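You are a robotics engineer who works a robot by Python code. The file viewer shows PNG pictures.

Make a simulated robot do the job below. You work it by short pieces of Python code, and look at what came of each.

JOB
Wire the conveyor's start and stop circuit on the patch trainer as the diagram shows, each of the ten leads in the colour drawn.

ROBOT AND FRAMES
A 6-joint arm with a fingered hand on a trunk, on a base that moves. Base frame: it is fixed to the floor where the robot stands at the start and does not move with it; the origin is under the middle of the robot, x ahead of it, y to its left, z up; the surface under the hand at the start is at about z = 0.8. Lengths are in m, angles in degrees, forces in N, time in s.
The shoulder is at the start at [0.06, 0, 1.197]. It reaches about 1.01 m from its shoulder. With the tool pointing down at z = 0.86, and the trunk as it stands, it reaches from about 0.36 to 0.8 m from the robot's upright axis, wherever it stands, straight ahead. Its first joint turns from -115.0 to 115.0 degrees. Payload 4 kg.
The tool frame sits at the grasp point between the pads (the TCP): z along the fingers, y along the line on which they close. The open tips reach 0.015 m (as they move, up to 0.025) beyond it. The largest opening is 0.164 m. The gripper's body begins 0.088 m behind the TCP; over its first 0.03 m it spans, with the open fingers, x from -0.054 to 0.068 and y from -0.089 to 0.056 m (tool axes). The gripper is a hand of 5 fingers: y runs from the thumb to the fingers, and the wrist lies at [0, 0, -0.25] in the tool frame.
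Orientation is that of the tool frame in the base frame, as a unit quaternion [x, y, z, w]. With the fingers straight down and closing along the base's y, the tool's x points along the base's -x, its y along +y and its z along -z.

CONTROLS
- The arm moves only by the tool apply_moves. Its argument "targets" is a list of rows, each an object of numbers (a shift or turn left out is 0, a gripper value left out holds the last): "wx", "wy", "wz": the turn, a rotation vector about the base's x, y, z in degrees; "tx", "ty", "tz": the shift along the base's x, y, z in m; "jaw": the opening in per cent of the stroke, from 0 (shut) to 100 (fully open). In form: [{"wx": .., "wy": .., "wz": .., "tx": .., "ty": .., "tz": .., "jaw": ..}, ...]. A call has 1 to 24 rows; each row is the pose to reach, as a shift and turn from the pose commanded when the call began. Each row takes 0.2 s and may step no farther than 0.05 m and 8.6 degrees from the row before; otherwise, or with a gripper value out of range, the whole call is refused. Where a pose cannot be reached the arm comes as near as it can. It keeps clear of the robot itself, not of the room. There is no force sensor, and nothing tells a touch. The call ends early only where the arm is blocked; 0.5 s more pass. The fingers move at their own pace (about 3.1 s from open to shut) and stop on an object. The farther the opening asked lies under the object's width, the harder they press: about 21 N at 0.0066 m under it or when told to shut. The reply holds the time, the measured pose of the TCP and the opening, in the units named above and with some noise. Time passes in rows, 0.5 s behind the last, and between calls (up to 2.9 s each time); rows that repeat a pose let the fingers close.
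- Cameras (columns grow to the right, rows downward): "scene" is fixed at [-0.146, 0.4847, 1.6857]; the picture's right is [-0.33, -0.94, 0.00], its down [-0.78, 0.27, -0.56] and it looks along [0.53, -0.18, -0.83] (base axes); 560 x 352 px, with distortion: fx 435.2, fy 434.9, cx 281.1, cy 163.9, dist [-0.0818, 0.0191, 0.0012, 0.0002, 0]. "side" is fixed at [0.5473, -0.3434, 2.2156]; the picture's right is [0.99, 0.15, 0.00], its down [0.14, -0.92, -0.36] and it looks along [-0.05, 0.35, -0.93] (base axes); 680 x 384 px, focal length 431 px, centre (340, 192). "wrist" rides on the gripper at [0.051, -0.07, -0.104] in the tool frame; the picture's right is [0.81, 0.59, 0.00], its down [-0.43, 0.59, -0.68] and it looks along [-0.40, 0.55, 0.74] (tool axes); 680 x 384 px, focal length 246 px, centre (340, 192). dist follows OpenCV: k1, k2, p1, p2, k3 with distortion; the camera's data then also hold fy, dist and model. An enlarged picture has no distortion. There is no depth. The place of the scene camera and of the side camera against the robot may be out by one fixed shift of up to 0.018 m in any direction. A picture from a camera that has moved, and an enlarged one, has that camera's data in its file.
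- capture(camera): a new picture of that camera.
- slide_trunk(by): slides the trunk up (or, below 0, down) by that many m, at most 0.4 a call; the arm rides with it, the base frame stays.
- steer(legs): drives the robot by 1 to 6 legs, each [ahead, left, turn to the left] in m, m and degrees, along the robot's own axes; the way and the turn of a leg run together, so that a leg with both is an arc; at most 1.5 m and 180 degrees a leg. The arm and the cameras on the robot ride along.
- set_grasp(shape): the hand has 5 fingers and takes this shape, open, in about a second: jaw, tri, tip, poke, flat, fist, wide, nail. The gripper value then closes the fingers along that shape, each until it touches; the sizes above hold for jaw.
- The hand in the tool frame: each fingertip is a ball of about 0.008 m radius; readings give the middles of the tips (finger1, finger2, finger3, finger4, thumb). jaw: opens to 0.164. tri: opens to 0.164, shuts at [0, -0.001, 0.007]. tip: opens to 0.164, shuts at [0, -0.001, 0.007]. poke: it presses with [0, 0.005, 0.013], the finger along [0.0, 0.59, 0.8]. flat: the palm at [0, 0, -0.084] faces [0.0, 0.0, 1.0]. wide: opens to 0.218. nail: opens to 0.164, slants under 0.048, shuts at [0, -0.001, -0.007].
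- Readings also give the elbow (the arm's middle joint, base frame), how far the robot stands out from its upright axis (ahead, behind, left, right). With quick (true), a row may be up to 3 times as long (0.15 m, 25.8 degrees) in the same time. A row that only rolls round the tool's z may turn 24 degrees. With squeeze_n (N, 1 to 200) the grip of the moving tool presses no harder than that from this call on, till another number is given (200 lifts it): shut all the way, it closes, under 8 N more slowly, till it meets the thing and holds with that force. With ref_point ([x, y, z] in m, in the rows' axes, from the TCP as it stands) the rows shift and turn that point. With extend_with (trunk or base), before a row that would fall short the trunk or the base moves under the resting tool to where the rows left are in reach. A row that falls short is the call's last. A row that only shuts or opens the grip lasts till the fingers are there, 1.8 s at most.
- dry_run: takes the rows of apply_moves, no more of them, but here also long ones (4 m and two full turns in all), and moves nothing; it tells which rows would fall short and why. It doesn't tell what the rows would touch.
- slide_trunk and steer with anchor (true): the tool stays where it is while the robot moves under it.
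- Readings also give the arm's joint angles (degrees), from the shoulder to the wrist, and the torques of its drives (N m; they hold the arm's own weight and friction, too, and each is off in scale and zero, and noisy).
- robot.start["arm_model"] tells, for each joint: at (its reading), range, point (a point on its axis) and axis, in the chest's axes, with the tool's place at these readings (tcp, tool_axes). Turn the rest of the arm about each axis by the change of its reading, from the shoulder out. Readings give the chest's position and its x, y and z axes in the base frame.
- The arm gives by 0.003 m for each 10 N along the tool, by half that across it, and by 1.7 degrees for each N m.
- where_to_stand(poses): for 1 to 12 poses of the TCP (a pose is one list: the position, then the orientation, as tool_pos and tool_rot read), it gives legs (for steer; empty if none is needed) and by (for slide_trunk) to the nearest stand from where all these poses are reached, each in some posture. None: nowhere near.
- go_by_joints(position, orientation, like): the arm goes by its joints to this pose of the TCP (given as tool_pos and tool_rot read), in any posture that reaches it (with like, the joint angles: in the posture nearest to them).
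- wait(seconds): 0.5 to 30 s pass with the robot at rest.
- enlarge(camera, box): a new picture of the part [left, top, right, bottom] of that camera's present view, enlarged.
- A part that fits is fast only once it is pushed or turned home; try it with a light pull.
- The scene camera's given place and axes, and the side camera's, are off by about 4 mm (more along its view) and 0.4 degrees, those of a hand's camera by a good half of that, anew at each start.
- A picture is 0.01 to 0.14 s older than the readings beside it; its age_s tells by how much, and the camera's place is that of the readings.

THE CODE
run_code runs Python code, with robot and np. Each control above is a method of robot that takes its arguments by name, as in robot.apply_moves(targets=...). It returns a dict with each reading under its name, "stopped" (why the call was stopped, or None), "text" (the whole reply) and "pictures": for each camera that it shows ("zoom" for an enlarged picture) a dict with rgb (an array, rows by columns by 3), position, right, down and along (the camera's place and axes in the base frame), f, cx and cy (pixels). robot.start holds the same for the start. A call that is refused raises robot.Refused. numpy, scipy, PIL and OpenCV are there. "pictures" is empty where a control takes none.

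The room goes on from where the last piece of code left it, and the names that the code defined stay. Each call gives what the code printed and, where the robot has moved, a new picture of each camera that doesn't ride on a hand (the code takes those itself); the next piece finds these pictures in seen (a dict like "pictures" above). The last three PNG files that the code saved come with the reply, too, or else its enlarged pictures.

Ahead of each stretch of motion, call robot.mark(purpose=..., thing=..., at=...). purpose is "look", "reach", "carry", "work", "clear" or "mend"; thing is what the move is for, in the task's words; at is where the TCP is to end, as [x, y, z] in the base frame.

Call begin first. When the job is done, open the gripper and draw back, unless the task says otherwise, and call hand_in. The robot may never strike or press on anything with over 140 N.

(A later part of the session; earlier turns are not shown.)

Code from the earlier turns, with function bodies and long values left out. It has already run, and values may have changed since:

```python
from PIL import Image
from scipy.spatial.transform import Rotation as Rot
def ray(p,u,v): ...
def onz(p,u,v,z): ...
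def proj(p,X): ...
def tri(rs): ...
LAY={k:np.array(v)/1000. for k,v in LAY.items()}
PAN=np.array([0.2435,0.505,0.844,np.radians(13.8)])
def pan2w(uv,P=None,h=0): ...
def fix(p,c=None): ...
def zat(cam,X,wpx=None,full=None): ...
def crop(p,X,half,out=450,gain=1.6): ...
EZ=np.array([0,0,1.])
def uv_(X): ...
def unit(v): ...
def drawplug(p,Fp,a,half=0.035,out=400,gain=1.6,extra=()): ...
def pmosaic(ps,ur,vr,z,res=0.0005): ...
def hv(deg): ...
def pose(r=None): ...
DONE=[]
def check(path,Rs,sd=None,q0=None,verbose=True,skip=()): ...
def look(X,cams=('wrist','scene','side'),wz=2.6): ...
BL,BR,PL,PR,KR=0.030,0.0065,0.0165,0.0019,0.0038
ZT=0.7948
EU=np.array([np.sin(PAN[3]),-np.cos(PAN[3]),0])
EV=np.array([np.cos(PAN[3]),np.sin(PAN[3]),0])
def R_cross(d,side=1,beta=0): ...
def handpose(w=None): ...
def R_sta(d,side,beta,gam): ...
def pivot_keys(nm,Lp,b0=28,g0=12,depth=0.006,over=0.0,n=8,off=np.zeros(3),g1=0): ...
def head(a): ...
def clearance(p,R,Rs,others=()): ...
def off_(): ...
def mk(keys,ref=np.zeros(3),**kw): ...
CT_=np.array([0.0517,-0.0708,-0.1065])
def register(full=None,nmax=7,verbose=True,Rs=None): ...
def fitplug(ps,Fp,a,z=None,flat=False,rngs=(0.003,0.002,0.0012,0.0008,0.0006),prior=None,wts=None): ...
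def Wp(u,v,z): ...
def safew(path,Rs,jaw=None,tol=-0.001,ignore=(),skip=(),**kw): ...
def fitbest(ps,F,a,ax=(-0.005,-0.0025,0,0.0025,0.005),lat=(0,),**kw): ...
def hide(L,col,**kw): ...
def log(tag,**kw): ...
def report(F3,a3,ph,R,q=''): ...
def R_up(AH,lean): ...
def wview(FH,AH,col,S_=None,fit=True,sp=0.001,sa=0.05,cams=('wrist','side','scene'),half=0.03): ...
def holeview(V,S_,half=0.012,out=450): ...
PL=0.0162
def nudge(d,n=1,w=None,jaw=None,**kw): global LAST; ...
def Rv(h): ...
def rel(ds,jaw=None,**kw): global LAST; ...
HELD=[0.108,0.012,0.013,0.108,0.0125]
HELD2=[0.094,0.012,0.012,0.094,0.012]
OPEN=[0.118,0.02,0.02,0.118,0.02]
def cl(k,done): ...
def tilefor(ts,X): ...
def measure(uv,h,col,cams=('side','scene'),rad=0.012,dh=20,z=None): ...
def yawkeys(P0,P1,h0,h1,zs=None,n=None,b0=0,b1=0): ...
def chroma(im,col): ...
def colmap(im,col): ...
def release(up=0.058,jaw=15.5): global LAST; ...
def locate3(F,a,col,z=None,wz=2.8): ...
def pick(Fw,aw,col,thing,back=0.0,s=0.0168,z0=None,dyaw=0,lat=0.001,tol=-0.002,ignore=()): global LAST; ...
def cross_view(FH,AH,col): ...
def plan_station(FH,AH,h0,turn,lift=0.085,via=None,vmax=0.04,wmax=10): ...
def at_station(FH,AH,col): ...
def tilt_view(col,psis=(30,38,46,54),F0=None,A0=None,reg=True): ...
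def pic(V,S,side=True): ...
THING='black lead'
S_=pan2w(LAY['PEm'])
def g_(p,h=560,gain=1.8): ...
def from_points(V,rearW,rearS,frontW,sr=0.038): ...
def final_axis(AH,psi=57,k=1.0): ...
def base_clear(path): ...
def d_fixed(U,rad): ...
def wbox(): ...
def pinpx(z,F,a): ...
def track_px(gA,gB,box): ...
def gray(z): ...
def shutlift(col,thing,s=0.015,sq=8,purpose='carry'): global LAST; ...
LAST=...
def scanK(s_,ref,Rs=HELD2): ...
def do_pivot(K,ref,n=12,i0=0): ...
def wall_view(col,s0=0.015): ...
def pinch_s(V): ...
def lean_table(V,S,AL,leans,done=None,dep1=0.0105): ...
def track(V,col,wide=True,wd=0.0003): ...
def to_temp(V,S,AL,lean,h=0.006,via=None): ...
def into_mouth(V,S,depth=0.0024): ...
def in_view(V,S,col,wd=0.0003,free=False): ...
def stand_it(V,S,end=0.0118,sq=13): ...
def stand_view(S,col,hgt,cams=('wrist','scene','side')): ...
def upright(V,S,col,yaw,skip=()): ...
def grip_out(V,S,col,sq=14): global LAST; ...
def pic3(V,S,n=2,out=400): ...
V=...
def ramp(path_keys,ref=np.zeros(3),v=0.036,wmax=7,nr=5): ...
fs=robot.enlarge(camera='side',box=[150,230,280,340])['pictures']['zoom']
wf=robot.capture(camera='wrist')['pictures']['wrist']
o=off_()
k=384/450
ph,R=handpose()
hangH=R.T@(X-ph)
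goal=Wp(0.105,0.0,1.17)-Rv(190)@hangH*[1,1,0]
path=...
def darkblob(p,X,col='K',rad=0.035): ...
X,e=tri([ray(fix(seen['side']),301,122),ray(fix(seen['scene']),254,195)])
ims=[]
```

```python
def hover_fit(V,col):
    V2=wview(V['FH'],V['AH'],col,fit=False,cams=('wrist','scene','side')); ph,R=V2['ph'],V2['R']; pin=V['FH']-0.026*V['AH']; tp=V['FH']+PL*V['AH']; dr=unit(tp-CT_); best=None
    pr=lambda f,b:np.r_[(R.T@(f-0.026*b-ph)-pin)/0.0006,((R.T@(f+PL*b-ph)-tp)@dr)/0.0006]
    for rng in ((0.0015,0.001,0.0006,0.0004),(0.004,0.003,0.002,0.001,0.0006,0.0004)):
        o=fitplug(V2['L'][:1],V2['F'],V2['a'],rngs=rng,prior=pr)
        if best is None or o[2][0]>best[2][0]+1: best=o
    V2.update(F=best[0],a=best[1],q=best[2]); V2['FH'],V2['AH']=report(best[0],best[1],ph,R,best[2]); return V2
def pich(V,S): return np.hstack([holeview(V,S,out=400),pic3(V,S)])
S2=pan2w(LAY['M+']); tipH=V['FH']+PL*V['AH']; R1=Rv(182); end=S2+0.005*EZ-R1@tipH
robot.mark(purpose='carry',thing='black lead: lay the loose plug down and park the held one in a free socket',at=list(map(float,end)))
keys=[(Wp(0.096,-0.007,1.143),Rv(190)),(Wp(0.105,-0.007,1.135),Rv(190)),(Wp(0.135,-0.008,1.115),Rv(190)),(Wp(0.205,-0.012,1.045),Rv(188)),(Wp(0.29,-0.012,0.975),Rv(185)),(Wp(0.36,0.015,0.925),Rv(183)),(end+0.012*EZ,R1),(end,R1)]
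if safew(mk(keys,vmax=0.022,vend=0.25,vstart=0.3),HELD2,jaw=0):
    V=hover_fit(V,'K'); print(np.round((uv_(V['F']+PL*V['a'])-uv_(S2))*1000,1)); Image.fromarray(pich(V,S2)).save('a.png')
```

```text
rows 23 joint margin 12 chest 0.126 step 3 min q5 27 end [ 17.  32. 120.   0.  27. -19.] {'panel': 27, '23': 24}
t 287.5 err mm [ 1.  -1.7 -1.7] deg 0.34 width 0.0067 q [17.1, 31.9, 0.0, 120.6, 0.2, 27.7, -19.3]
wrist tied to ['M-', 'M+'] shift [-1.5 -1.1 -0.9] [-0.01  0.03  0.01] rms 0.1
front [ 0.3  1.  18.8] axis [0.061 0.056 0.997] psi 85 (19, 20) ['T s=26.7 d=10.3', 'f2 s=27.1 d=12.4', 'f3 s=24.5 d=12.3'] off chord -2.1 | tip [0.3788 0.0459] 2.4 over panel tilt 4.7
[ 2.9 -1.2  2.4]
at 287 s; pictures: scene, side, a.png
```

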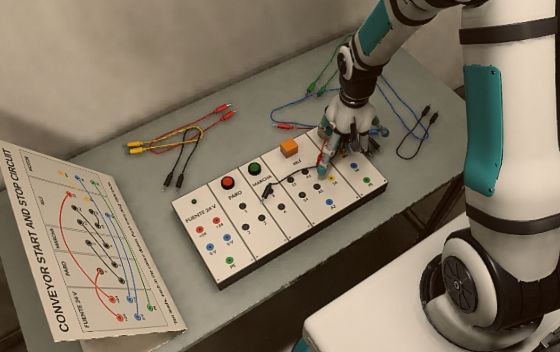

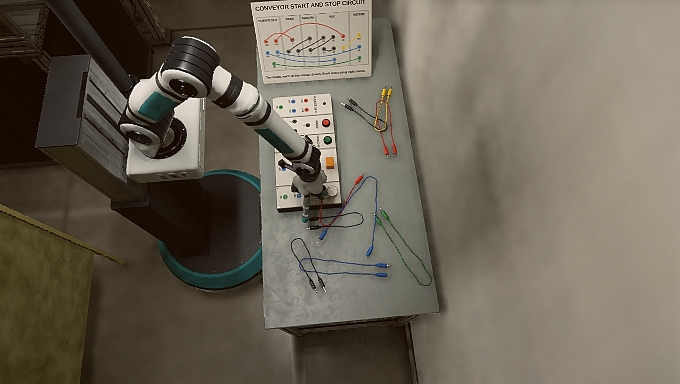

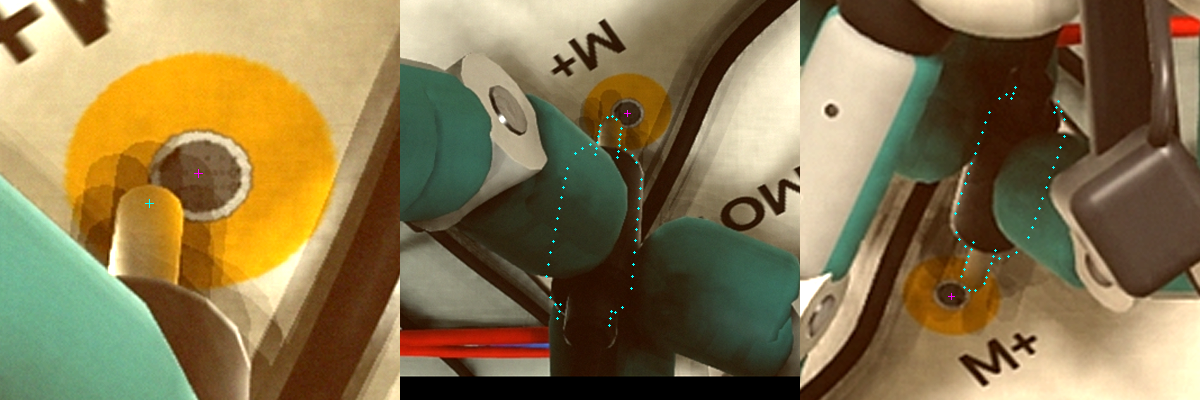

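```python
def push_rows(V,S,end=0.0205,k=0.7):
    T=V['F']+PL*V['a']; d0=S-T; dl=(T-(V['F']-0.026*V['a']))*[1,1,0]*k; h=min(0.002,T[2]-S[2])
    first=[d0+h*EZ]*(2 if np.linalg.norm(d0[:2])>0.002 else 1)
    return first+[d0-0.001*EZ,d0-0.004*EZ+dl*0.7]+[d0-z*EZ+dl for z in np.linspace(0.007,end,max(2,int(np.ceil((end-0.007)/0.004))+1))]
def seat_view(V,S,col,cams=('wrist','scene','side')):
    V2=wview(V['FH'],V['AH'],col,fit=False,cams=cams); ph,R=V2['ph'],V2['R']; g=max((V2['F']-S)[2],0); best=None
    h0=V2['L'][0]['hide']; p=dict(V2['L'][0],hide=lambda X:h0(X)|(X[:,2]<PAN[2]-0.0008))
    def pr(f,b):
        m=f+b*(PAN[2]-0.004-f[2])/b[2]; return np.r_[(m-S)[:2]/0.0002,b[:2]/0.015]
    for dz in (0,0.002,0.004):
        o=fitplug([p],S+(g+dz)*EZ,-EZ,rngs=(0.002,0.0012,0.0008,0.0005,0.0004),prior=pr)
        if best is None or o[2][0]>best[2][0]: best=o
    V2.update(F=best[0],a=best[1],q=best[2]); V2['FH'],V2['AH']=report(best[0],best[1],ph,R,best[2]); V2['gap']=(best[0]-S)[2]
    print('gap under the body %.1f mm, hand over panel %.1f'%(V2['gap']*1000,(ph[2]-PAN[2])*1000)); return V2
robot.mark(purpose='work',thing='black lead: park its plug in a free socket',at=list(map(float,S2+0.024*EZ)))
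rel(push_rows(V,S2,0.0135)); V=seat_view(V,S2,'K'); Image.fromarray(pic3(V,S2)).save('a.png'); PARK={'M+':V['gap']}
```

```text
t 289.2 width 0.0072 
wrist tied to ['M-'] shift [-0.7  0.2 -0.2] [ 0.    0.01 -0.  ] rms 0.0
front [ 0.4 -0.  16.7] axis [0.012 0.018 1.   ] psi 89 (13, 14) ['T s=24.9 d=10.2', 'f2 s=25.6 d=11.4', 'f3 s=23.7 d=13.7'] off chord -3.0 | tip [0.3759 0.0471] -8.4 over panel tilt 1.1
gap under the body 7.8 mm, hand over panel 24.5
at 289 s; pictures: scene, side, a.png
```

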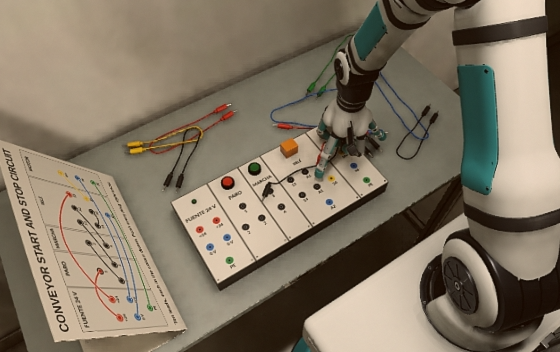

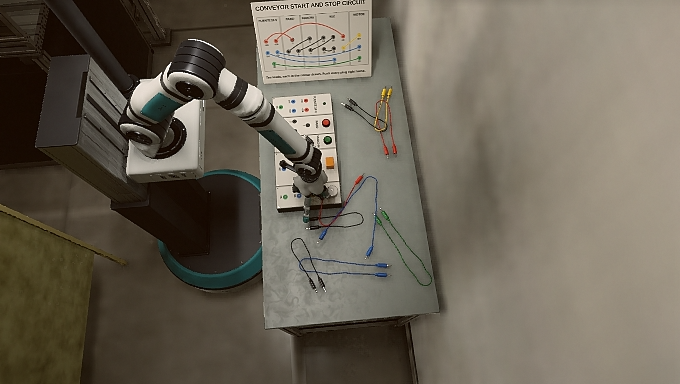

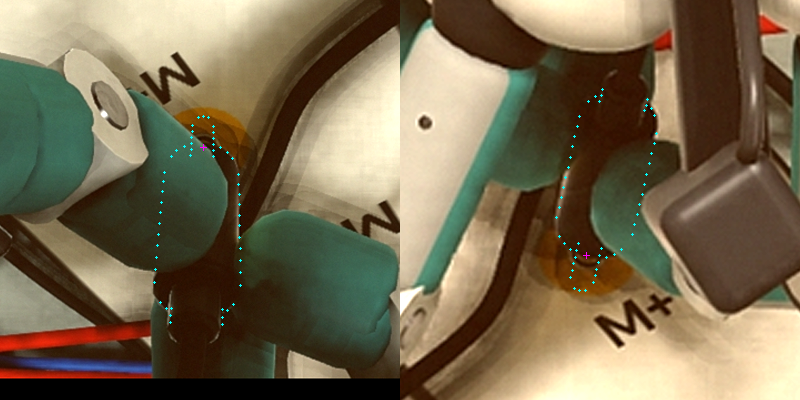

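```python
nudge(-0.003*EZ,2)
robot.mark(purpose='clear',thing='black lead, parked plug',at=list(map(float,pose()[0]+0.06*EZ)))
release(0.065)
z=zat('scene',Wp(0.25,0.02,0.85),170)
Image.fromarray(np.clip(pmosaic([z],(0.08,0.44),(-0.09,0.15),PAN[2]+0.005,0.0004).astype(float)*1.1,0,255).astype(np.uint8)).save('a.png')
```

```text
t 290.0 width 0.0079 
t 291.9 width 0.026
at 292 s; pictures: scene, side, a.png
```

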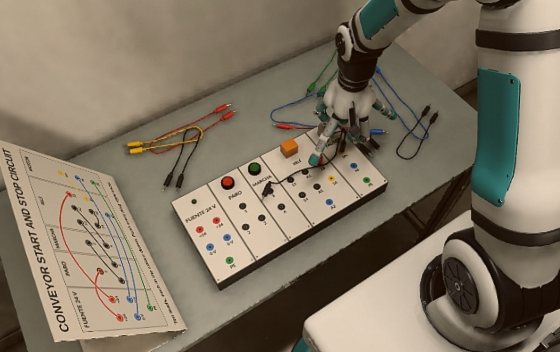

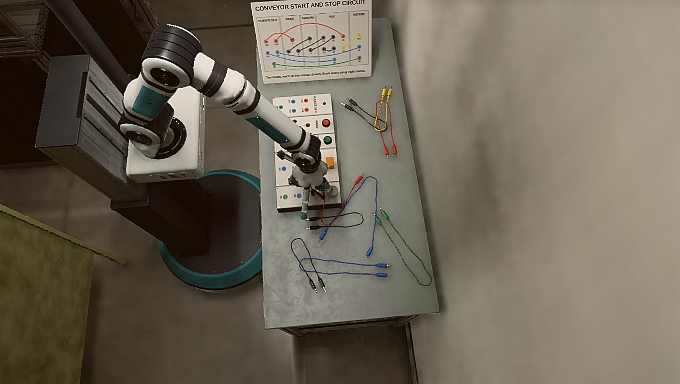

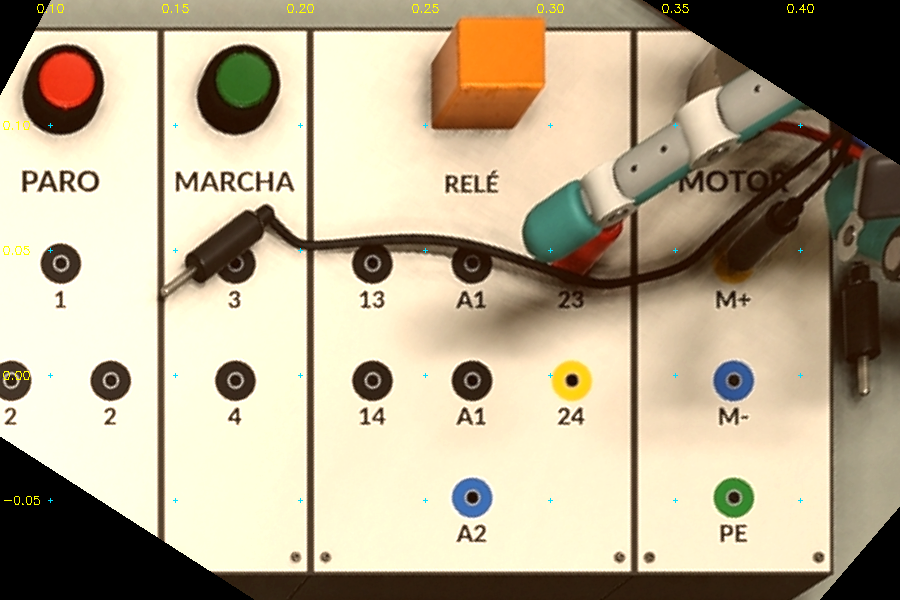

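```python
wf=robot.capture(camera='wrist')['pictures']['wrist']
Fq,aq,im=measure((0.170,0.052),218,'K',cams=('scene','side'),z=PAN[2]+BR)
Image.fromarray(np.hstack([g_(wf,450,1.8),np.vstack([im,np.zeros((150,600,3),np.uint8)])])).save('a.png')
for dy in (-20,-15,-10,-5,0,5):
    for lat in (0,-0.004):
        Rp=R_cross(hv(head(aq)+dy),1); P0=Fq-0.015*aq+lat*Rp[:,1]; P0[2]=PAN[2]+0.003
        print(dy,lat,{k:v[0] for k,v in clearance(P0,Rp,OPEN).items() if k!='panel'},{k:v[0] for k,v in clearance(P0,Rp,HELD).items() if k!='panel'})
```

```text
plug [0.157  0.0412] heading -142 (42, 43) [0.82, 0.46] 1
-20 0 {'button': -1, '23': 8} {'button': 3, '23': 18}
-20 -0.004 {'button': 3, '23': 7} {'button': 6, '23': 16}
-15 0 {'button': -2, '23': 11} {'button': 2, '23': 20}
-15 -0.004 {'button': 1, '23': 8} {'button': 5, '23': 17}
-10 0 {'button': -3, '23': 18} {'button': 1}
-10 -0.004 {'button': -1, '23': 14} {'button': 4}
-5 0 {'button': -3, 'relay': 11} {'button': 1, 'relay': 13}
-5 -0.004 {'button': -1, 'relay': 14} {'button': 4, 'relay': 17}
0 0 {'button': -2, 'relay': 1} {'button': 2, 'relay': 4}
0 -0.004 {'button': -1, 'relay': 4} {'button': 4, 'relay': 7}
5 0 {'button': -1, 'relay': -9} {'button': 3, 'relay': -4}
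5 -0.004 {'button': 0, 'relay': -6} {'button': 5, 'relay': -2}
at 292 s; pictures: a.png
```

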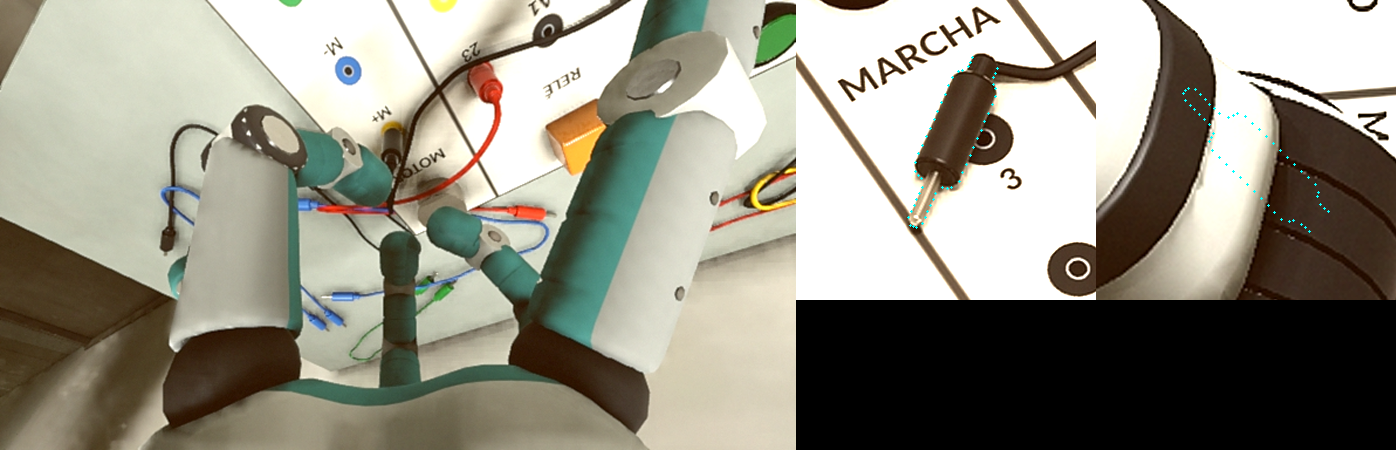

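```python
ZQ=PAN[2]
Rp=R_cross(hv(head(aq)-7),1); Pa=Fq-0.006*aq-0.0005*Rp[:,1]; Pa[2]=ZQ+0.0045
print(clearance(Pa,Rp,OPEN))
ph,R=handpose(); hov=Pa+0.028*EZ
robot.mark(purpose='reach',thing='black lead, second plug',at=list(map(float,Pa)))
path=mk([(ph+0.005*EZ-0.04*EU-0.01*EV,Rv(186)),(hov+0.04*EZ+0.04*EU,Rv(205)),(hov,Rp)],vmax=0.045,vend=0.25)
DONE.append('M+')
if safew(path,OPEN,jaw=15.5):
    x,obs=register(); Fw,aw,im=locate3(Fq,aq,'K',z=ZQ+BR-x[2]); Image.fromarray(im).save('a.png')
```

```text
{'button': (3, 21), 'panel': (0, 9)}
rows 8 joint margin 21 chest 0.172 step 5 min q5 25 end [-12.  32. 122.   0.  25. -19.] {'button': 23, 'relay': 23, 'panel': 28, '23': 19}
t 294.0 err mm [ 0.9 -3.8 -3. ] deg 0.24 width 0.026 q [-11.5, 31.9, 0.0, 122.6, 0.0, 25.4, -19.2]
wrist tied to ['4', '2r', '2l', '14', '1', 'A1l', '24'] shift [-0.6  1.7 -0.2] [-0.01 -0.01 -0.01] rms 0.4
wrist [0.159  0.0415] heading -143 (31, 32) against the fixed cameras, mm [2.  0.3 0.2]
at 294 s; pictures: scene, side, a.png
```

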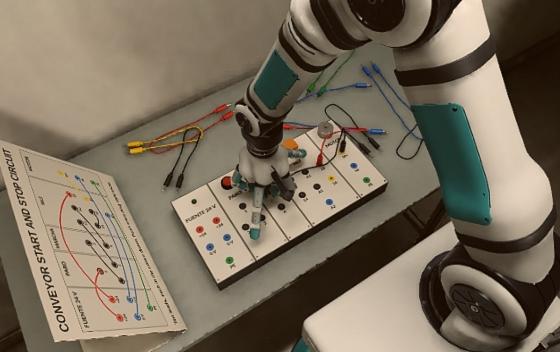

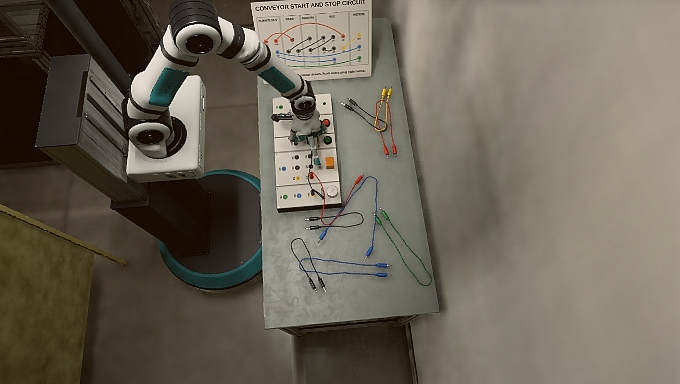

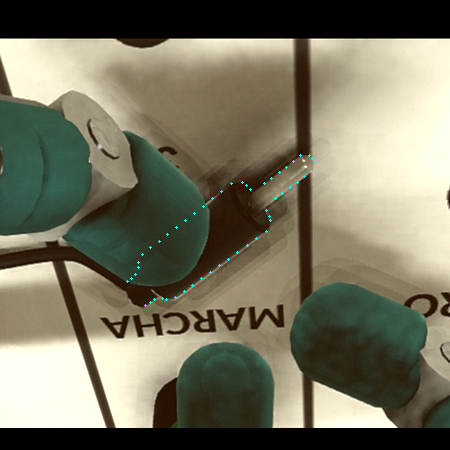

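```python
Rp=R_cross(hv(head(aw)-6),1); Pa=Fw-0.007*aw-0.0005*Rp[:,1]; Pa[2]=ZQ+0.0048-x[2]; Pb=Pa-0.015*Rp[:,1]-0.004*aw
if safew(mk([(Pa+0.01*EZ,Rp),(Pa-0.001*Rp[:,1],Rp),(Pb,Rp)],vmax=0.010),OPEN,jaw=15.5,tol=-0.001):
    x,obs=register(); ph,R=handpose(); print('hand over panel %.1f'%((ph+x[:3]-ZQ)[2]*1000),LAST['joint torques'])
    L=hide(look(ph,('wrist',),wz=2.8),'K'); best=None
    for dh in (-15,0,15):
        a=hv(head(aw)+dh); o=fitbest(L,Fw-0.013*aw-0.012*Rp[:,1]+0.013*a,a,ax=(-0.003,0,0.003),lat=(-0.002,0.002),flat=True,z=ZQ+BR-x[2])
        if best is None or o[2][0]>best[2][0]: best=o
    F2,a2,q=best; print(np.round(R.T@(F2-ph)*1000,1),head(a2),q); Image.fromarray(drawplug(L[0],F2,a2,0.05,450,2.0)).save('a.png')
```

```text
rows 6 joint margin 23 chest 0.195 step 2 min q5 21 end [-10.  36. 124.   0.  21. -21.] {'button': 5, 'relay': 19, 'panel': 1, '23': 8}
t 295.5 err mm [-0.8  0.8  2.2] deg 0.15 width 0.026 q [-10.7, 34.3, 0.0, 124.2, -0.1, 21.4, -20.4]
wrist tied to ['4', '2r', 'A2', '1', 'A1l', '24', '+24l'] shift [-1.3  0.7 -0.7] [ 0.05  0.04 -0.03] rms 0.3
hand over panel 6.5 [-0.29, -19.11, -1.19, -2.68, -0.06, 0.08, 0.16]
[10.5  7.  -0. ] -157.77489477206333 (15, 17)
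at 296 s; pictures: scene, side, a.png
```

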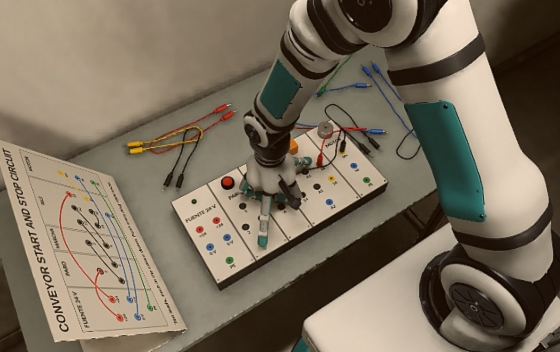

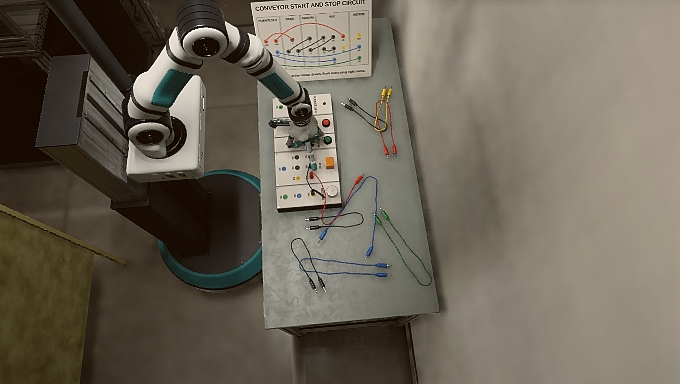

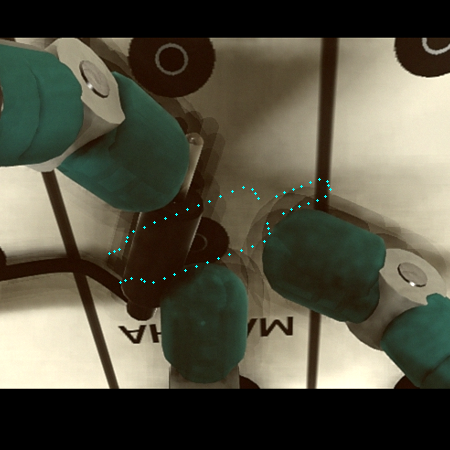

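```python
M_=crop(L[0],F2-0.008*a2,0.05,450)[1]
def pxm(M,x,y): return np.linalg.solve(M[:,:2],np.array([x,y])-M[:,2])
zz=ZQ+BR-x[2]; t_=onz(L[0],*pxm(M_,194,138),zz); b_=onz(L[0],*pxm(M_,141,312),zz); a2=unit(t_-b_); print(np.linalg.norm(t_-b_))
Fw,aw,q=fitbest(L,t_-PL*a2,a2,ax=(-0.002,0,0.002),flat=True,z=zz); print(uv_(Fw),head(aw),q)
Image.fromarray(drawplug(L[0],Fw,aw,0.04,400,2.2)).save('a.png')
for dy in (-10,-5,0,5):
    Rp=R_cross(hv(head(aw)+dy),1); P0=Fw-0.016*aw+x[:3]; P0[2]=PAN[2]+0.003
    print(dy,{k:v for k,v in clearance(P0,Rp,OPEN).items() if k!='panel'},{k:v for k,v in clearance(P0,Rp,HELD).items() if k!='panel'})
```

```text
0.053367763008407156
[0.1787 0.0297 0.848 ] -110.8923002501301 (15, 23)
-10 {'button': (6, 21), 'relay': (-18, 27)} {'button': (9, 22), 'relay': (-19, 27)}
-5 {'button': (9, 21), 'relay': (-14, 28)} {'button': (11, 22), 'relay': (-14, 27)}
0 {'button': (12, 21), 'relay': (-7, 28)} {'button': (14, 22), 'relay': (-7, 27)}
5 {'button': (16, 21), 'relay': (1, 28)} {'button': (18, 22), 'relay': (1, 27)}
at 296 s; pictures: a.png
```

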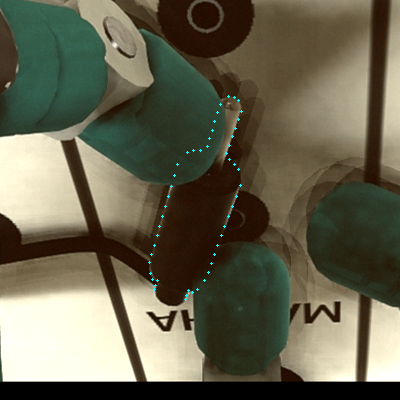

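```python
Rp=R_cross(hv(head(aw)+12),1); P0=Fw-0.0155*aw+0.0015*Rp[:,1]; P0[2]=ZQ+0.002-x[2]; ph,R=handpose()
robot.mark(purpose='reach',thing='black lead, second plug',at=list(map(float,P0)))
hm=head(R[:,0])%360; h1=(head(aw)+12)%360
keys=[(ph+0.02*EZ,Rv(hm+2)),(0.6*ph+0.4*P0+0.037*EZ,Rv(hm+0.35*(h1-hm))),(P0+0.038*EZ,Rv(h1-8)),(P0+0.022*EZ,Rp)]
if safew(mk(keys,vmax=0.016,wmax=8),OPEN,jaw=15.5):
    x,obs=register(); Fw,aw,im=locate3(Fw,aw,'K',z=ZQ+BR-x[2]); Image.fromarray(im).save('a.png')
```

```text
rows 10 joint margin 23 chest 0.186 step 8 min q5 22 end [ -9.  33. 123.   0.  24. -72.] {'button': 15, 'relay': 13, 'panel': 9, '23': 10}
t 297.9 err mm [-1.1  0.8  0.2] deg 0.32 width 0.026 q [-9.0, 32.4, 0.0, 123.4, 0.9, 24.3, -73.2]
wrist tied to ['14', 'A1u', '4', '2r'] shift [-0.1  0.2  0.1] [ 0.03  0.03 -0.05] rms 0.2
wrist [0.1788 0.0294] heading -111 (21, 24) against the fixed cameras, mm [ 0.  -0.3 -0.8]
at 298 s; pictures: scene, side, a.png
```

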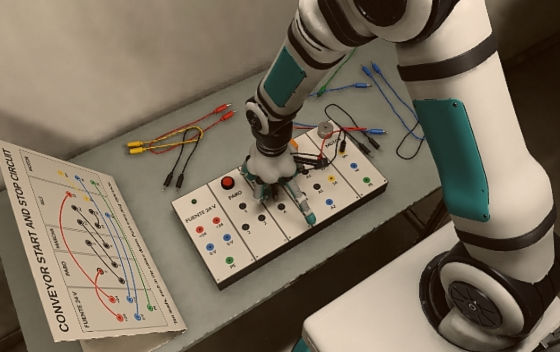

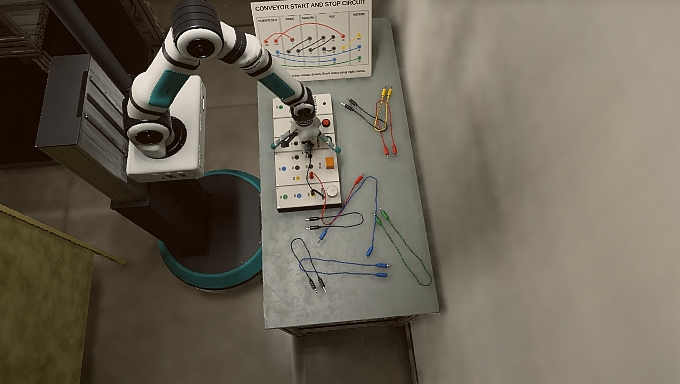

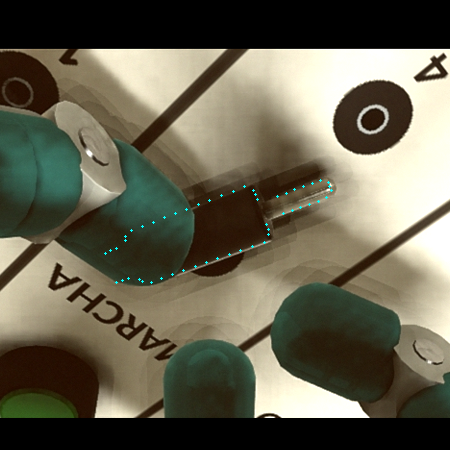

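```python
def pick(Fw,aw,col,thing,back=0.0,s=0.016,z0=None,dyaw=0,lat=0.0012,hz=0.0018,ignore=('table',),skip=()):
    global LAST
    z0=ZT if z0 is None else z0; tq=LAST['joint torques']
    Rp=R_cross(hv(head(aw)+dyaw),1); P0=Fw-s*aw+lat*Rp[:,1]; P0[2]=z0+hz
    robot.mark(purpose='reach',thing=thing,at=list(map(float,P0)))
    if back: keys=[(P0-back*aw+0.011*EZ,Rp),(P0-(back-0.005)*aw+0.0038*EZ,Rp),(P0-0.004*aw+0.0035*EZ,Rp),(P0,Rp)]
    else: keys=[(P0+0.011*EZ,Rp),(P0,Rp)]
    if not safew(mk(keys,vmax=0.011,wmax=4,vend=0.25),OPEN,jaw=15.5,tol=-0.003,skip=skip): return None
    ph,R=handpose(); print('hand over surface %.1f'%((ph[2]-z0)*1000),np.round((ph-P0)*1000,1),'torques',tq[1:4],LAST['joint torques'][1:4])
    L=hide(look(Fw-0.012*aw,('wrist',),wz=2.8),col,ph=ph,R=R)
    F2,a2,q=fitbest(L,Fw,aw,ax=(-0.003,0,0.003),lat=(-0.002,0,0.002),flat=True,z=z0+BR); fh=R.T@(F2-ph); print('plug in hand before shutting',np.round(fh*1000,1),'heading %.0f'%head(a2),q)
    return drawplug(L[0],F2,a2,0.05,450,2.0),fh,R.T@a2,q
o=pick(Fw,aw,'K','black lead, second plug',z0=ZQ-x[2],dyaw=11)
Image.fromarray(o[0]).save('a.png')
if o[3][0]>=22 and 0.012<o[1][0]<0.02:
    FH,AH,im=shutlift('K','black lead, second plug',s=o[1][0]); Image.fromarray(np.hstack([o[0],im])).save('a.png')
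```

```text
rows 4 joint margin 24 chest 0.197 step 2 min q5 21 end [ -9.  37. 122.   0.  21. -71.] {'button': 19, 'relay': 14, 'panel': -3}
t 299.0 err mm [ 0.4 -0.1  0.2] deg 0.66 width 0.026 q [-9.0, 35.6, 0.0, 122.6, 0.0, 21.5, -71.7]
hand over surface 1.8 [-0.4 -1.1 -0. ] torques [-18.19, -0.89, -2.81] [-19.59, -1.35, -2.93]
plug in hand before shutting [16.8  2.1 -4.8] heading -110 (27, 36)
shut 0.0121 300.1
lifted tips R [97.  12.6 12.9 94.  12.5] z [ 4.  -7.2 -7.   4.  -8.4] az [ -18.   61.  121. -162.  -90.] tq [-0.13, -17.71, -1.22, -3.53, 0.05, 0.05, 0.03]
0.0104
front [16.3 -0.8 -4. ] axis [ 0.998 -0.018 -0.055] psi -3 (25, 30) ['T s=15.8 d=13.1', 'f2 s=10.2 d=12.2', 'f3 s=23.0 d=12.2'] off chord 4.7 | tip [0.1805 0.0105] 34.3 over panel tilt 92.9
at 301 s; pictures: scene, side, a.png
```

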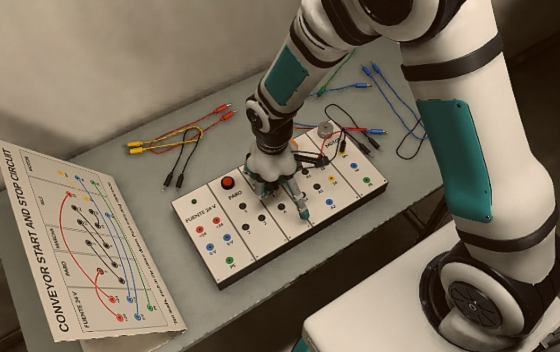

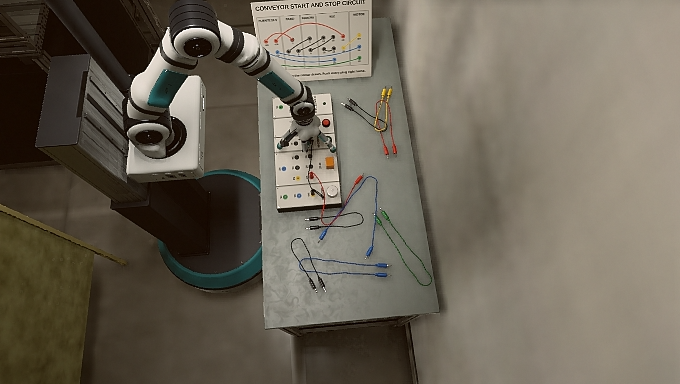

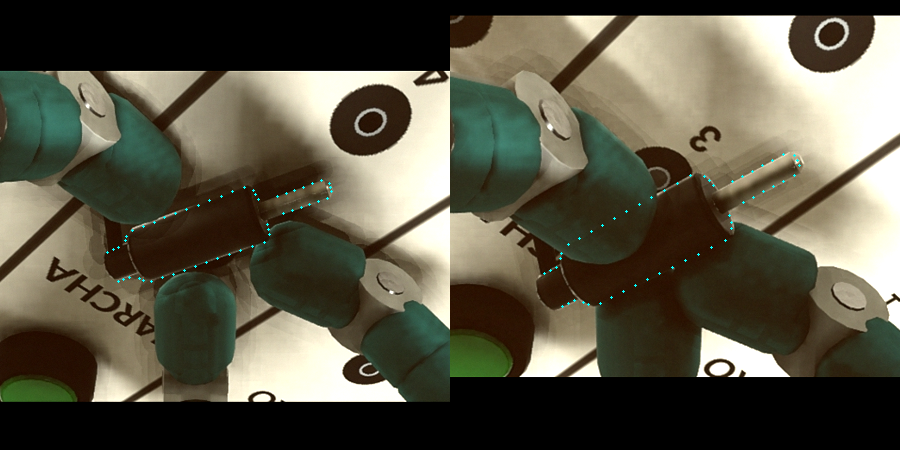

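```python
def station_path(FH,AH,keys,b0=16,g0=-2,vmax=0.04,wmax=8.4):
    s_=float(FH[0]-0.0003); ref=FH-s_*AH; K=pivot_keys('NR',s_+PL+0.001,b0=b0,g0=g0,n=19,depth=0.0068)
    keys=[(Wp(u,v,z),R_cross(hv(h),1,b)) for u,v,z,h,b in keys]+[(K[0][0]+0.02*EU+0.008*EZ-0.002*EV,R_sta(hv(181),1,b0-1,g0)),(K[0][0]+0.005*EU,K[0][1])]
    robot.mark(purpose='carry',thing=THING,at=list(map(float,K[0][0])))
    return mk(keys,ref,vmax=vmax,wmax=wmax,vend=0.2,vstart=0.4),K,ref
def cross_view(FH,AH,col):
    ph,R=handpose(); L=hide(look(ph+R@FH,('wrist',),wz=3.2),col,ph=ph,R=R)
    pr=lambda F,a:np.array([(R[:,1]@(F-0.016*a-ph)+0.0012)/0.0005,(R[:,2]@(F-0.017*a-ph)+0.005)/0.002,(R[:,1]@a+0.02)/0.02])
    F,a,q=fitbest(L,ph+R@FH,R@AH,ax=(-0.003,0,0.003),lat=(-0.001,0.001),prior=pr); fh,ah=report(F,a,ph,R,q)
    return fh,ah,drawplug(L[0],F,a,0.04,450,2.0)
def side_pic(box=(235,150,365,290),h=450): return g_(robot.enlarge(camera='side',box=list(box))['pictures']['zoom'],h,1.5)
THING='black lead, second plug'
path,K,ref=station_path(FH,AH,[(0.195,0.035,0.92,255,0),(0.27,0.0,0.99,228,0),(0.42,-0.02,1.0,200,0),(0.525,-0.04,0.95,186,4),(0.515,-0.06,0.89,182,10)])
if safew(path,HELD2,jaw=0):
    FH,AH,im,x=at_station(FH,AH,'K'); log('station')
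    Image.fromarray(np.hstack([im,side_pic()])).save('a.png')
```

```text
rows 18 joint margin 9 chest 0.111 step 33 min q5 12 end [ 24.  33. 138. -85.  14.  60.] {'relay': 14, 'panel': 8, 'table': 6}
t 306.3 err mm [ 1.6  3.3 -0.3] deg 0.47 width 0.0109 q [23.6, 31.5, 0.0, 137.9, -80.1, 13.7, 55.5]
front [16.1 -1.3 -5.1] axis [ 0.997 -0.032 -0.065] psi -4 (31, 31) ['T s=15.4 d=12.5', 'f2 s=10.3 d=12.3', 'f3 s=23.9 d=11.7'] off chord 4.2 | tip [ 0.4181 -0.0672] -4.0 over panel tilt 78.1
no sockets seen
tip [ 0.4181 -0.0672] 4.0 under the top
station tips R [94.1 12.6 13.  93.8 12.5] z [ 5.1 -7.2 -7.5  4.9 -8.4] az [ -18.   61.  126. -162.  -90.] tq [-0.29, -16.28, -1.28, -1.54, -0.06, 0.24, -0.01]
at 306 s; pictures: scene, side, a.png
```

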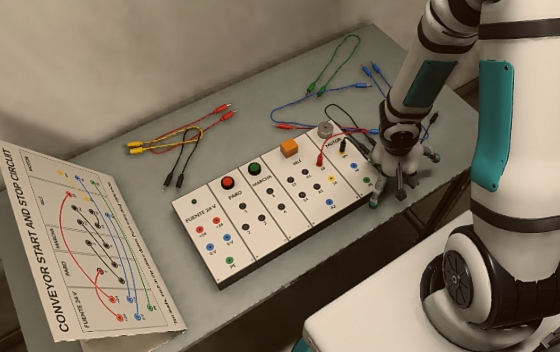

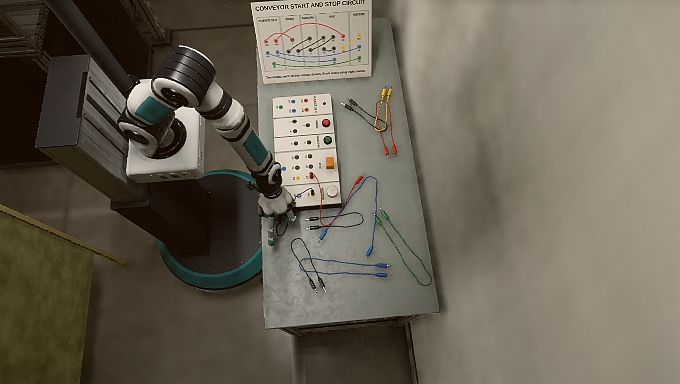

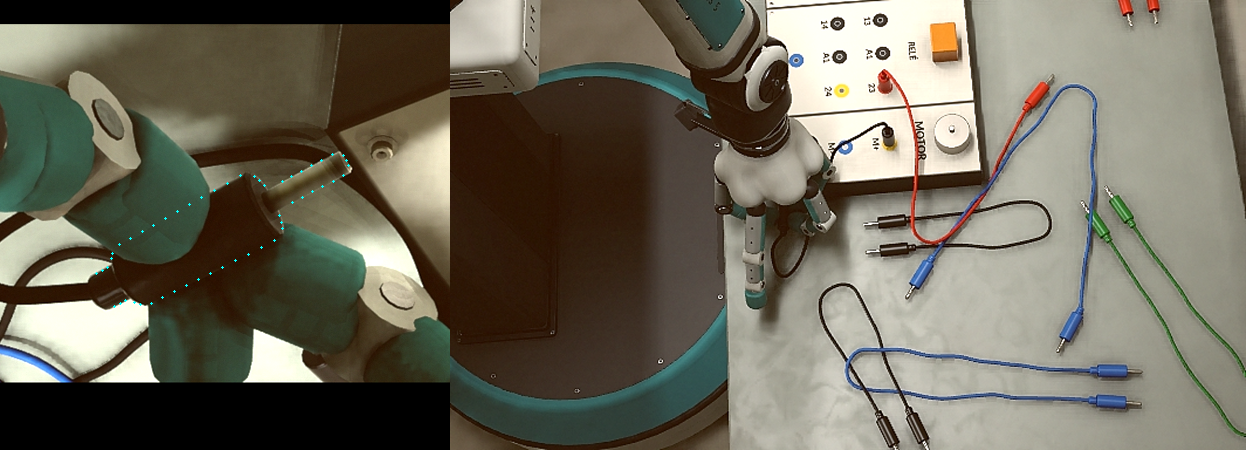

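```python
def wall_to_temp(FH,AH,col,S=None,lean=None,psi=62,n=12):
    S=pan2w(LAY['PEm']) if S is None else S
    s_=float(FH[0]-0.0003); ref=FH-s_*AH; K=pivot_keys('NR',s_+PL+0.001,b0=16,g0=-2,n=19,depth=0.0068-min(0,AH[2])*0.018)
    if not do_pivot(K,ref,n): return None
    V=wall_view(col); im0=drawplug(V['L'][0],V['F'],V['a'],0.036,450,2.5); Image.fromarray(im0).save('a.png'); ps=np.degrees(np.arcsin(V['AH'][2]))
    if LAST['gripper_width']<0.004 or V['q'][0]<15 or not 35<ps<62: print('look first'); return V
    AL=final_axis(V['AH'],psi)
    if lean is None: lean=head(R_up(AL,190)[:,0])%360; lean=190+(201-lean)
    lean_table(V,S,AL,[lean])
    if to_temp(V,S,AL,lean):
        V=track(V,col); Image.fromarray(np.hstack([im0,pic(V,S)])).save('a.png')
    return V
V=wall_to_temp(FH,AH,'K')
```

```text
rows 8 joint margin 9 chest 0.115 step 11 min q5 11 end [ 27.  29. 136. -25.  12.  -3.] {'panel': 4, 'table': 4}
t 308.4 err mm [-1.5 -2.5  0.7] deg 0.42 width 0.0109 q [26.9, 27.5, 0.0, 137.2, -25.5, 12.8, -2.3]
wrist tied to ['PEm', '24'] shift [-0.9  0.3 -0.3] [ 0.04 -0.   -0.05] rms 0.3
front [9.  0.9 8.3] axis [0.732 0.122 0.67 ] psi 42 (25, 28) ['T s=19.4 d=12.8', 'f2 s=14.1 d=14.2', 'f3 s=21.9 d=11.4'] off chord 3.3 | tip [ 0.416  -0.0651] -4.8 over panel tilt 41.6
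196.28331527635928 tool x -159 tilt 19 jm 4 {'panel': 8, 'table': 9}
rows 9 joint margin 2 chest 0.103 step 23 min q5 13 end [  3.  28. 144. -95.  27.  70.] {'panel': 11, 'table': 24}
t 310.6 err mm [ 0.3  1.9 -0.5] deg 0.29 width 0.01 q [2.7, 27.2, 0.0, 144.7, -94.2, 27.1, 69.2]
wrist tied to ['PEm', '14', '13'] shift [-1.4  0.2 -1.4] [ 0.03  0.01 -0.05] rms 0.1
front [9.  1.9 9.7] axis [0.704 0.146 0.695] psi 44 (35, 36) ['T s=20.2 d=12.7', 'f2 s=15.4 d=14.3', 'f3 s=22.5 d=11.7'] off chord 3.7 | tip [ 0.3713 -0.0499] 4.0 over panel tilt 17.8
at 311 s; pictures: scene, side, a.png
```

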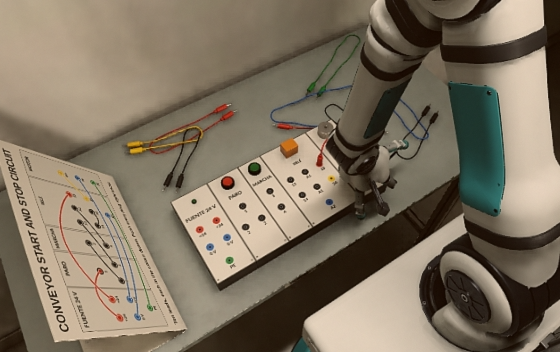

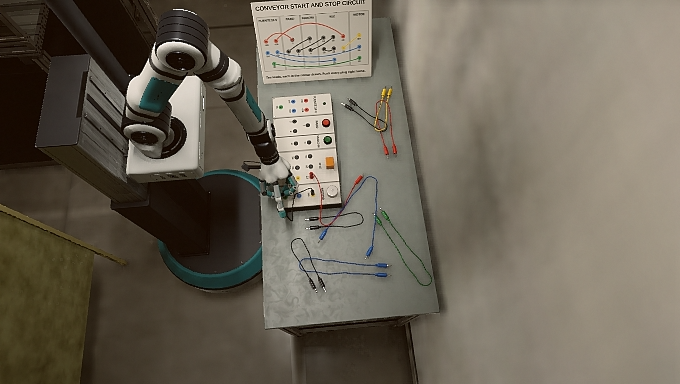

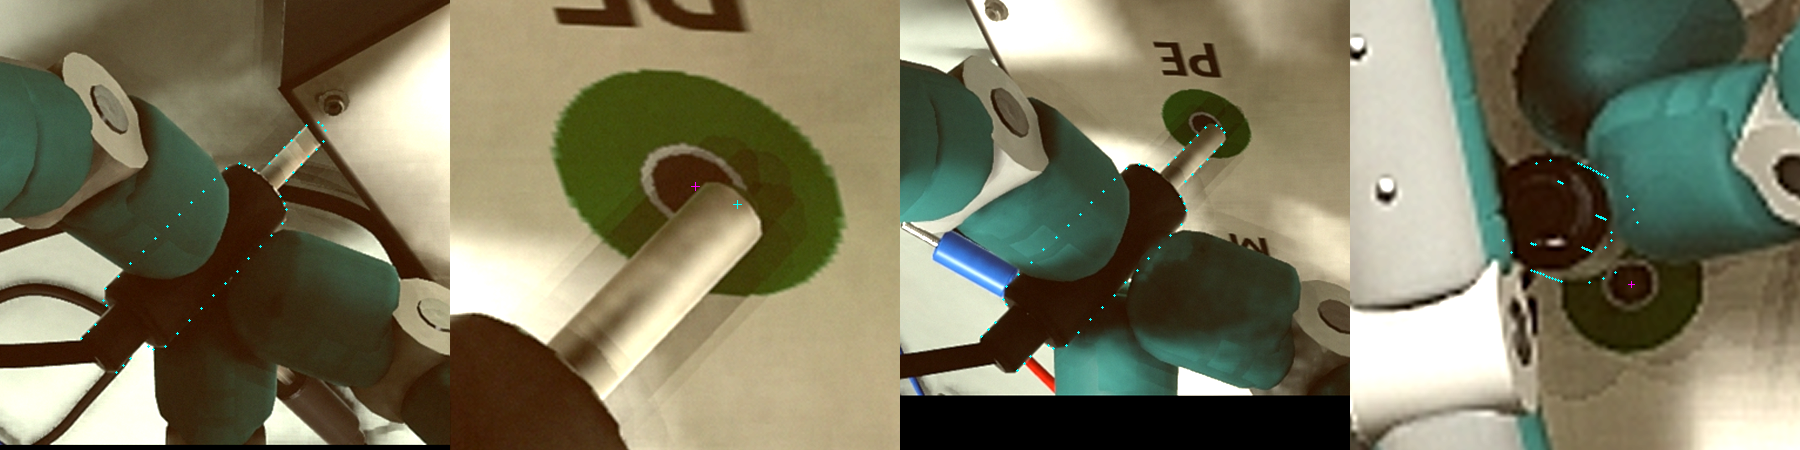

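```python
def mouth_stand(V,S,col,end=0.0112):
    A0=V['AH']; into_mouth(V,S); V=in_view(V,S,col); im1=holeview(V,S,out=400); dep=PAN[2]-(V['F']+PL*V['a'])[2]; Image.fromarray(np.hstack([im1,pic3(V,S)])).save('a.png')
    if V['q'][0]<16 or V['q'][0]<0.78*V['q'][1] or dep<0.0016 or np.degrees(np.arccos(min(1,A0@V['AH'])))>6: print('look first'); return V,None
    stand_it(V,S,end); V=in_view(V,S,col); im=np.hstack([im1,pic3(V,S,1)]); Image.fromarray(im).save('a.png'); dep=PAN[2]-(V['F']+PL*V['a'])[2]
    if V['q'][0]<13 or dep<0.0078: print('look first'); return V,None
    return V,im
V,im=mouth_stand(V,S_,'K')
if im is not None:
    V=upright(V,S_,'K',186); Image.fromarray(np.hstack([im,pic3(V,S_)])).save('a.png')
```

```text
t 311.8 width 0.0098 
wrist tied to ['A2', 'PEm', 'A1l', '13'] shift [-0.9  0.3 -0.8] [-0.01  0.   -0.03] rms 0.3
front [8.7 2.7 9.6] axis [0.726 0.186 0.662] psi 41 (29, 30) ['T s=20.2 d=12.5', 'f2 s=14.4 d=14.8', 'f3 s=23.4 d=11.8'] off chord 3.6 | tip [ 0.3755 -0.0471] -2.4 over panel tilt 20.8
t 314.0 width 0.0082 
wrist tied to ['PEm', '14', '13'] shift [-0.9  0.6  0.8] [ 0.05  0.01 -0.05] rms 0.2
front [ 4.5  0.4 13.2] axis [0.457 0.045 0.888] psi 63 (23, 23) ['T s=20.6 d=12.2', 'f2 s=19.7 d=13.5', 'f3 s=22.8 d=11.8'] off chord 1.9 | tip [ 0.3763 -0.047 ] -10.1 over panel tilt 1.7
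rows 9 joint margin 4 chest 0.114 step 26 min q5 13 end [ 21.  28. 135.   0.  17. -27.] {'panel': 7, 'table': 13}
t 316.2 err mm [1.  1.9 0.8] deg 0.41 width 0.0248 q [20.5, 26.2, 0.0, 136.1, 0.5, 17.2, -27.2]
wrist tied to ['24'] shift [-1.1 -0.  -0.9] [-0.    0.02  0.  ] rms 0.0
front [-2.2 -1.3 18.8] axis [ 0.022 -0.001  1.   ] psi 89 (24, 26) ['T s=25.9 d=18.7', 'f2 s=27.2 d=22.7', 'f3 s=27.9 d=20.5'] off chord -2.8 | tip [ 0.3759 -0.0471] -10.5 over panel tilt 1.1
at 316 s; pictures: scene, side, a.png
```

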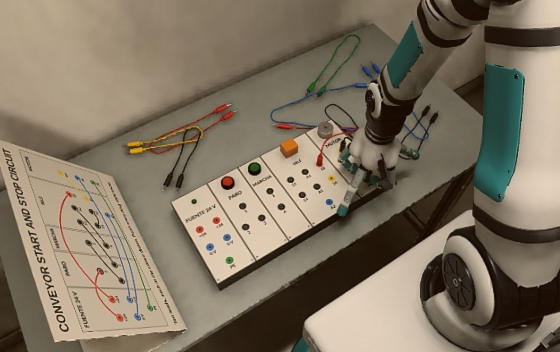

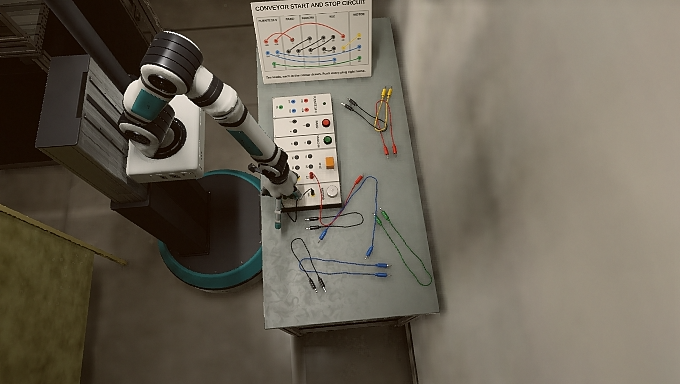

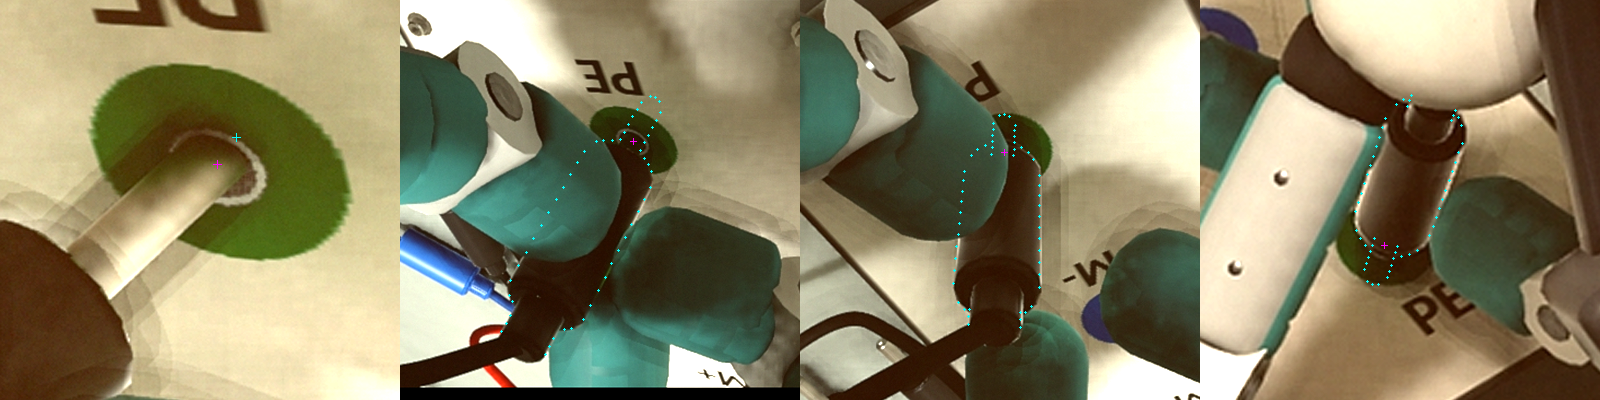

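```python
def carry_to(V,key,yaw,col,via=(),up=0.02,vmax=0.04,h=0.006,skip=()):
    S=pan2w(LAY[key]); tipH=V['FH']+PL*V['AH']; ph,R=handpose(); h0=head(R[:,0]); h0+=360*round((yaw-h0)/360) if abs(yaw-h0)>200 else 0
    R1=Rv(yaw); end=S+h*EZ-R1@tipH
    robot.mark(purpose='carry',thing=THING+' to socket '+key.rstrip('lrufm'),at=list(map(float,end)))
    pts=[Wp(u,v,PAN[2]+z) for u,v,z in via] or [ph+(end-ph)*t+up*EZ for t in (0.25,0.75)]
    ln=np.cumsum([np.linalg.norm(b-a) for a,b in zip([ph]+pts,pts+[end+0.012*EZ])])
    keys=[(P,Rv(h0+(yaw-h0)*min(1,l/ln[-1]))) for P,l in zip(pts,ln)]+[(end+0.012*EZ,R1),(end,R1)]
    if not safew(mk(keys,vmax=vmax,wmax=8.4,vend=0.15),HELD2,jaw=0,skip=skip): return None
    V=hover_fit(V,col); print('tip off the hole',np.round((uv_(V['F']+PL*V['a'])-uv_(S))*1000,1)); Image.fromarray(pich(V,S)).save('a.png'); return V
THING='black lead'
V=grip_out(V,S_,'K',16)
if V['q'][0]>=16 and LAST['gripper_width']>0.004: V=carry_to(V,'4',183,'K',via=[(0.33,-0.04,0.065),(0.22,-0.015,0.065)])
```

```text
centre [-0.2 -3.   0.4]
shut 317.9 0.0096
t 319.1 width 0.0096 
wrist tied to ['PEm', '24'] shift [-1.7 -1.   0.1] [ 0.03  0.   -0.09] rms 0.3
front [ 0.7  0.9 22.4] axis [0.01  0.037 0.999] psi 88 (21, 22) ['T s=31.0 d=10.6', 'f2 s=29.8 d=12.3', 'f3 s=30.1 d=14.4'] off chord -4.3 | tip [ 0.3755 -0.0467] 4.5 over panel tilt 2.6
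rows 9 joint margin 9 chest 0.121 step 6 min q5 20 end [-11.  26. 131.   0.  22.   8.] {}
t 321.4 err mm [ 0.9 -1.   0.2] deg 0.45 width 0.0096 q [-10.7, 25.1, 0.0, 131.7, 1.2, 23.3, 6.2]
wrist tied to ['2r', '4', '1', '+24l', 'PEm'] shift [-0.1  0.8  0.2] [-0.04 -0.    0.  ] rms 0.3
front [ 0.6  0.7 22.5] axis [0.008 0.03  1.   ] psi 88 (20, 20) ['T s=31.0 d=10.6', 'f2 s=30.0 d=12.3', 'f3 s=30.3 d=14.4'] off chord -4.3 | tip [ 0.1763 -0.0017] 7.2 over panel tilt 1.8
tip off the hole [ 0.9 -1.7  7.2]
at 321 s; pictures: scene, side, a.png
```

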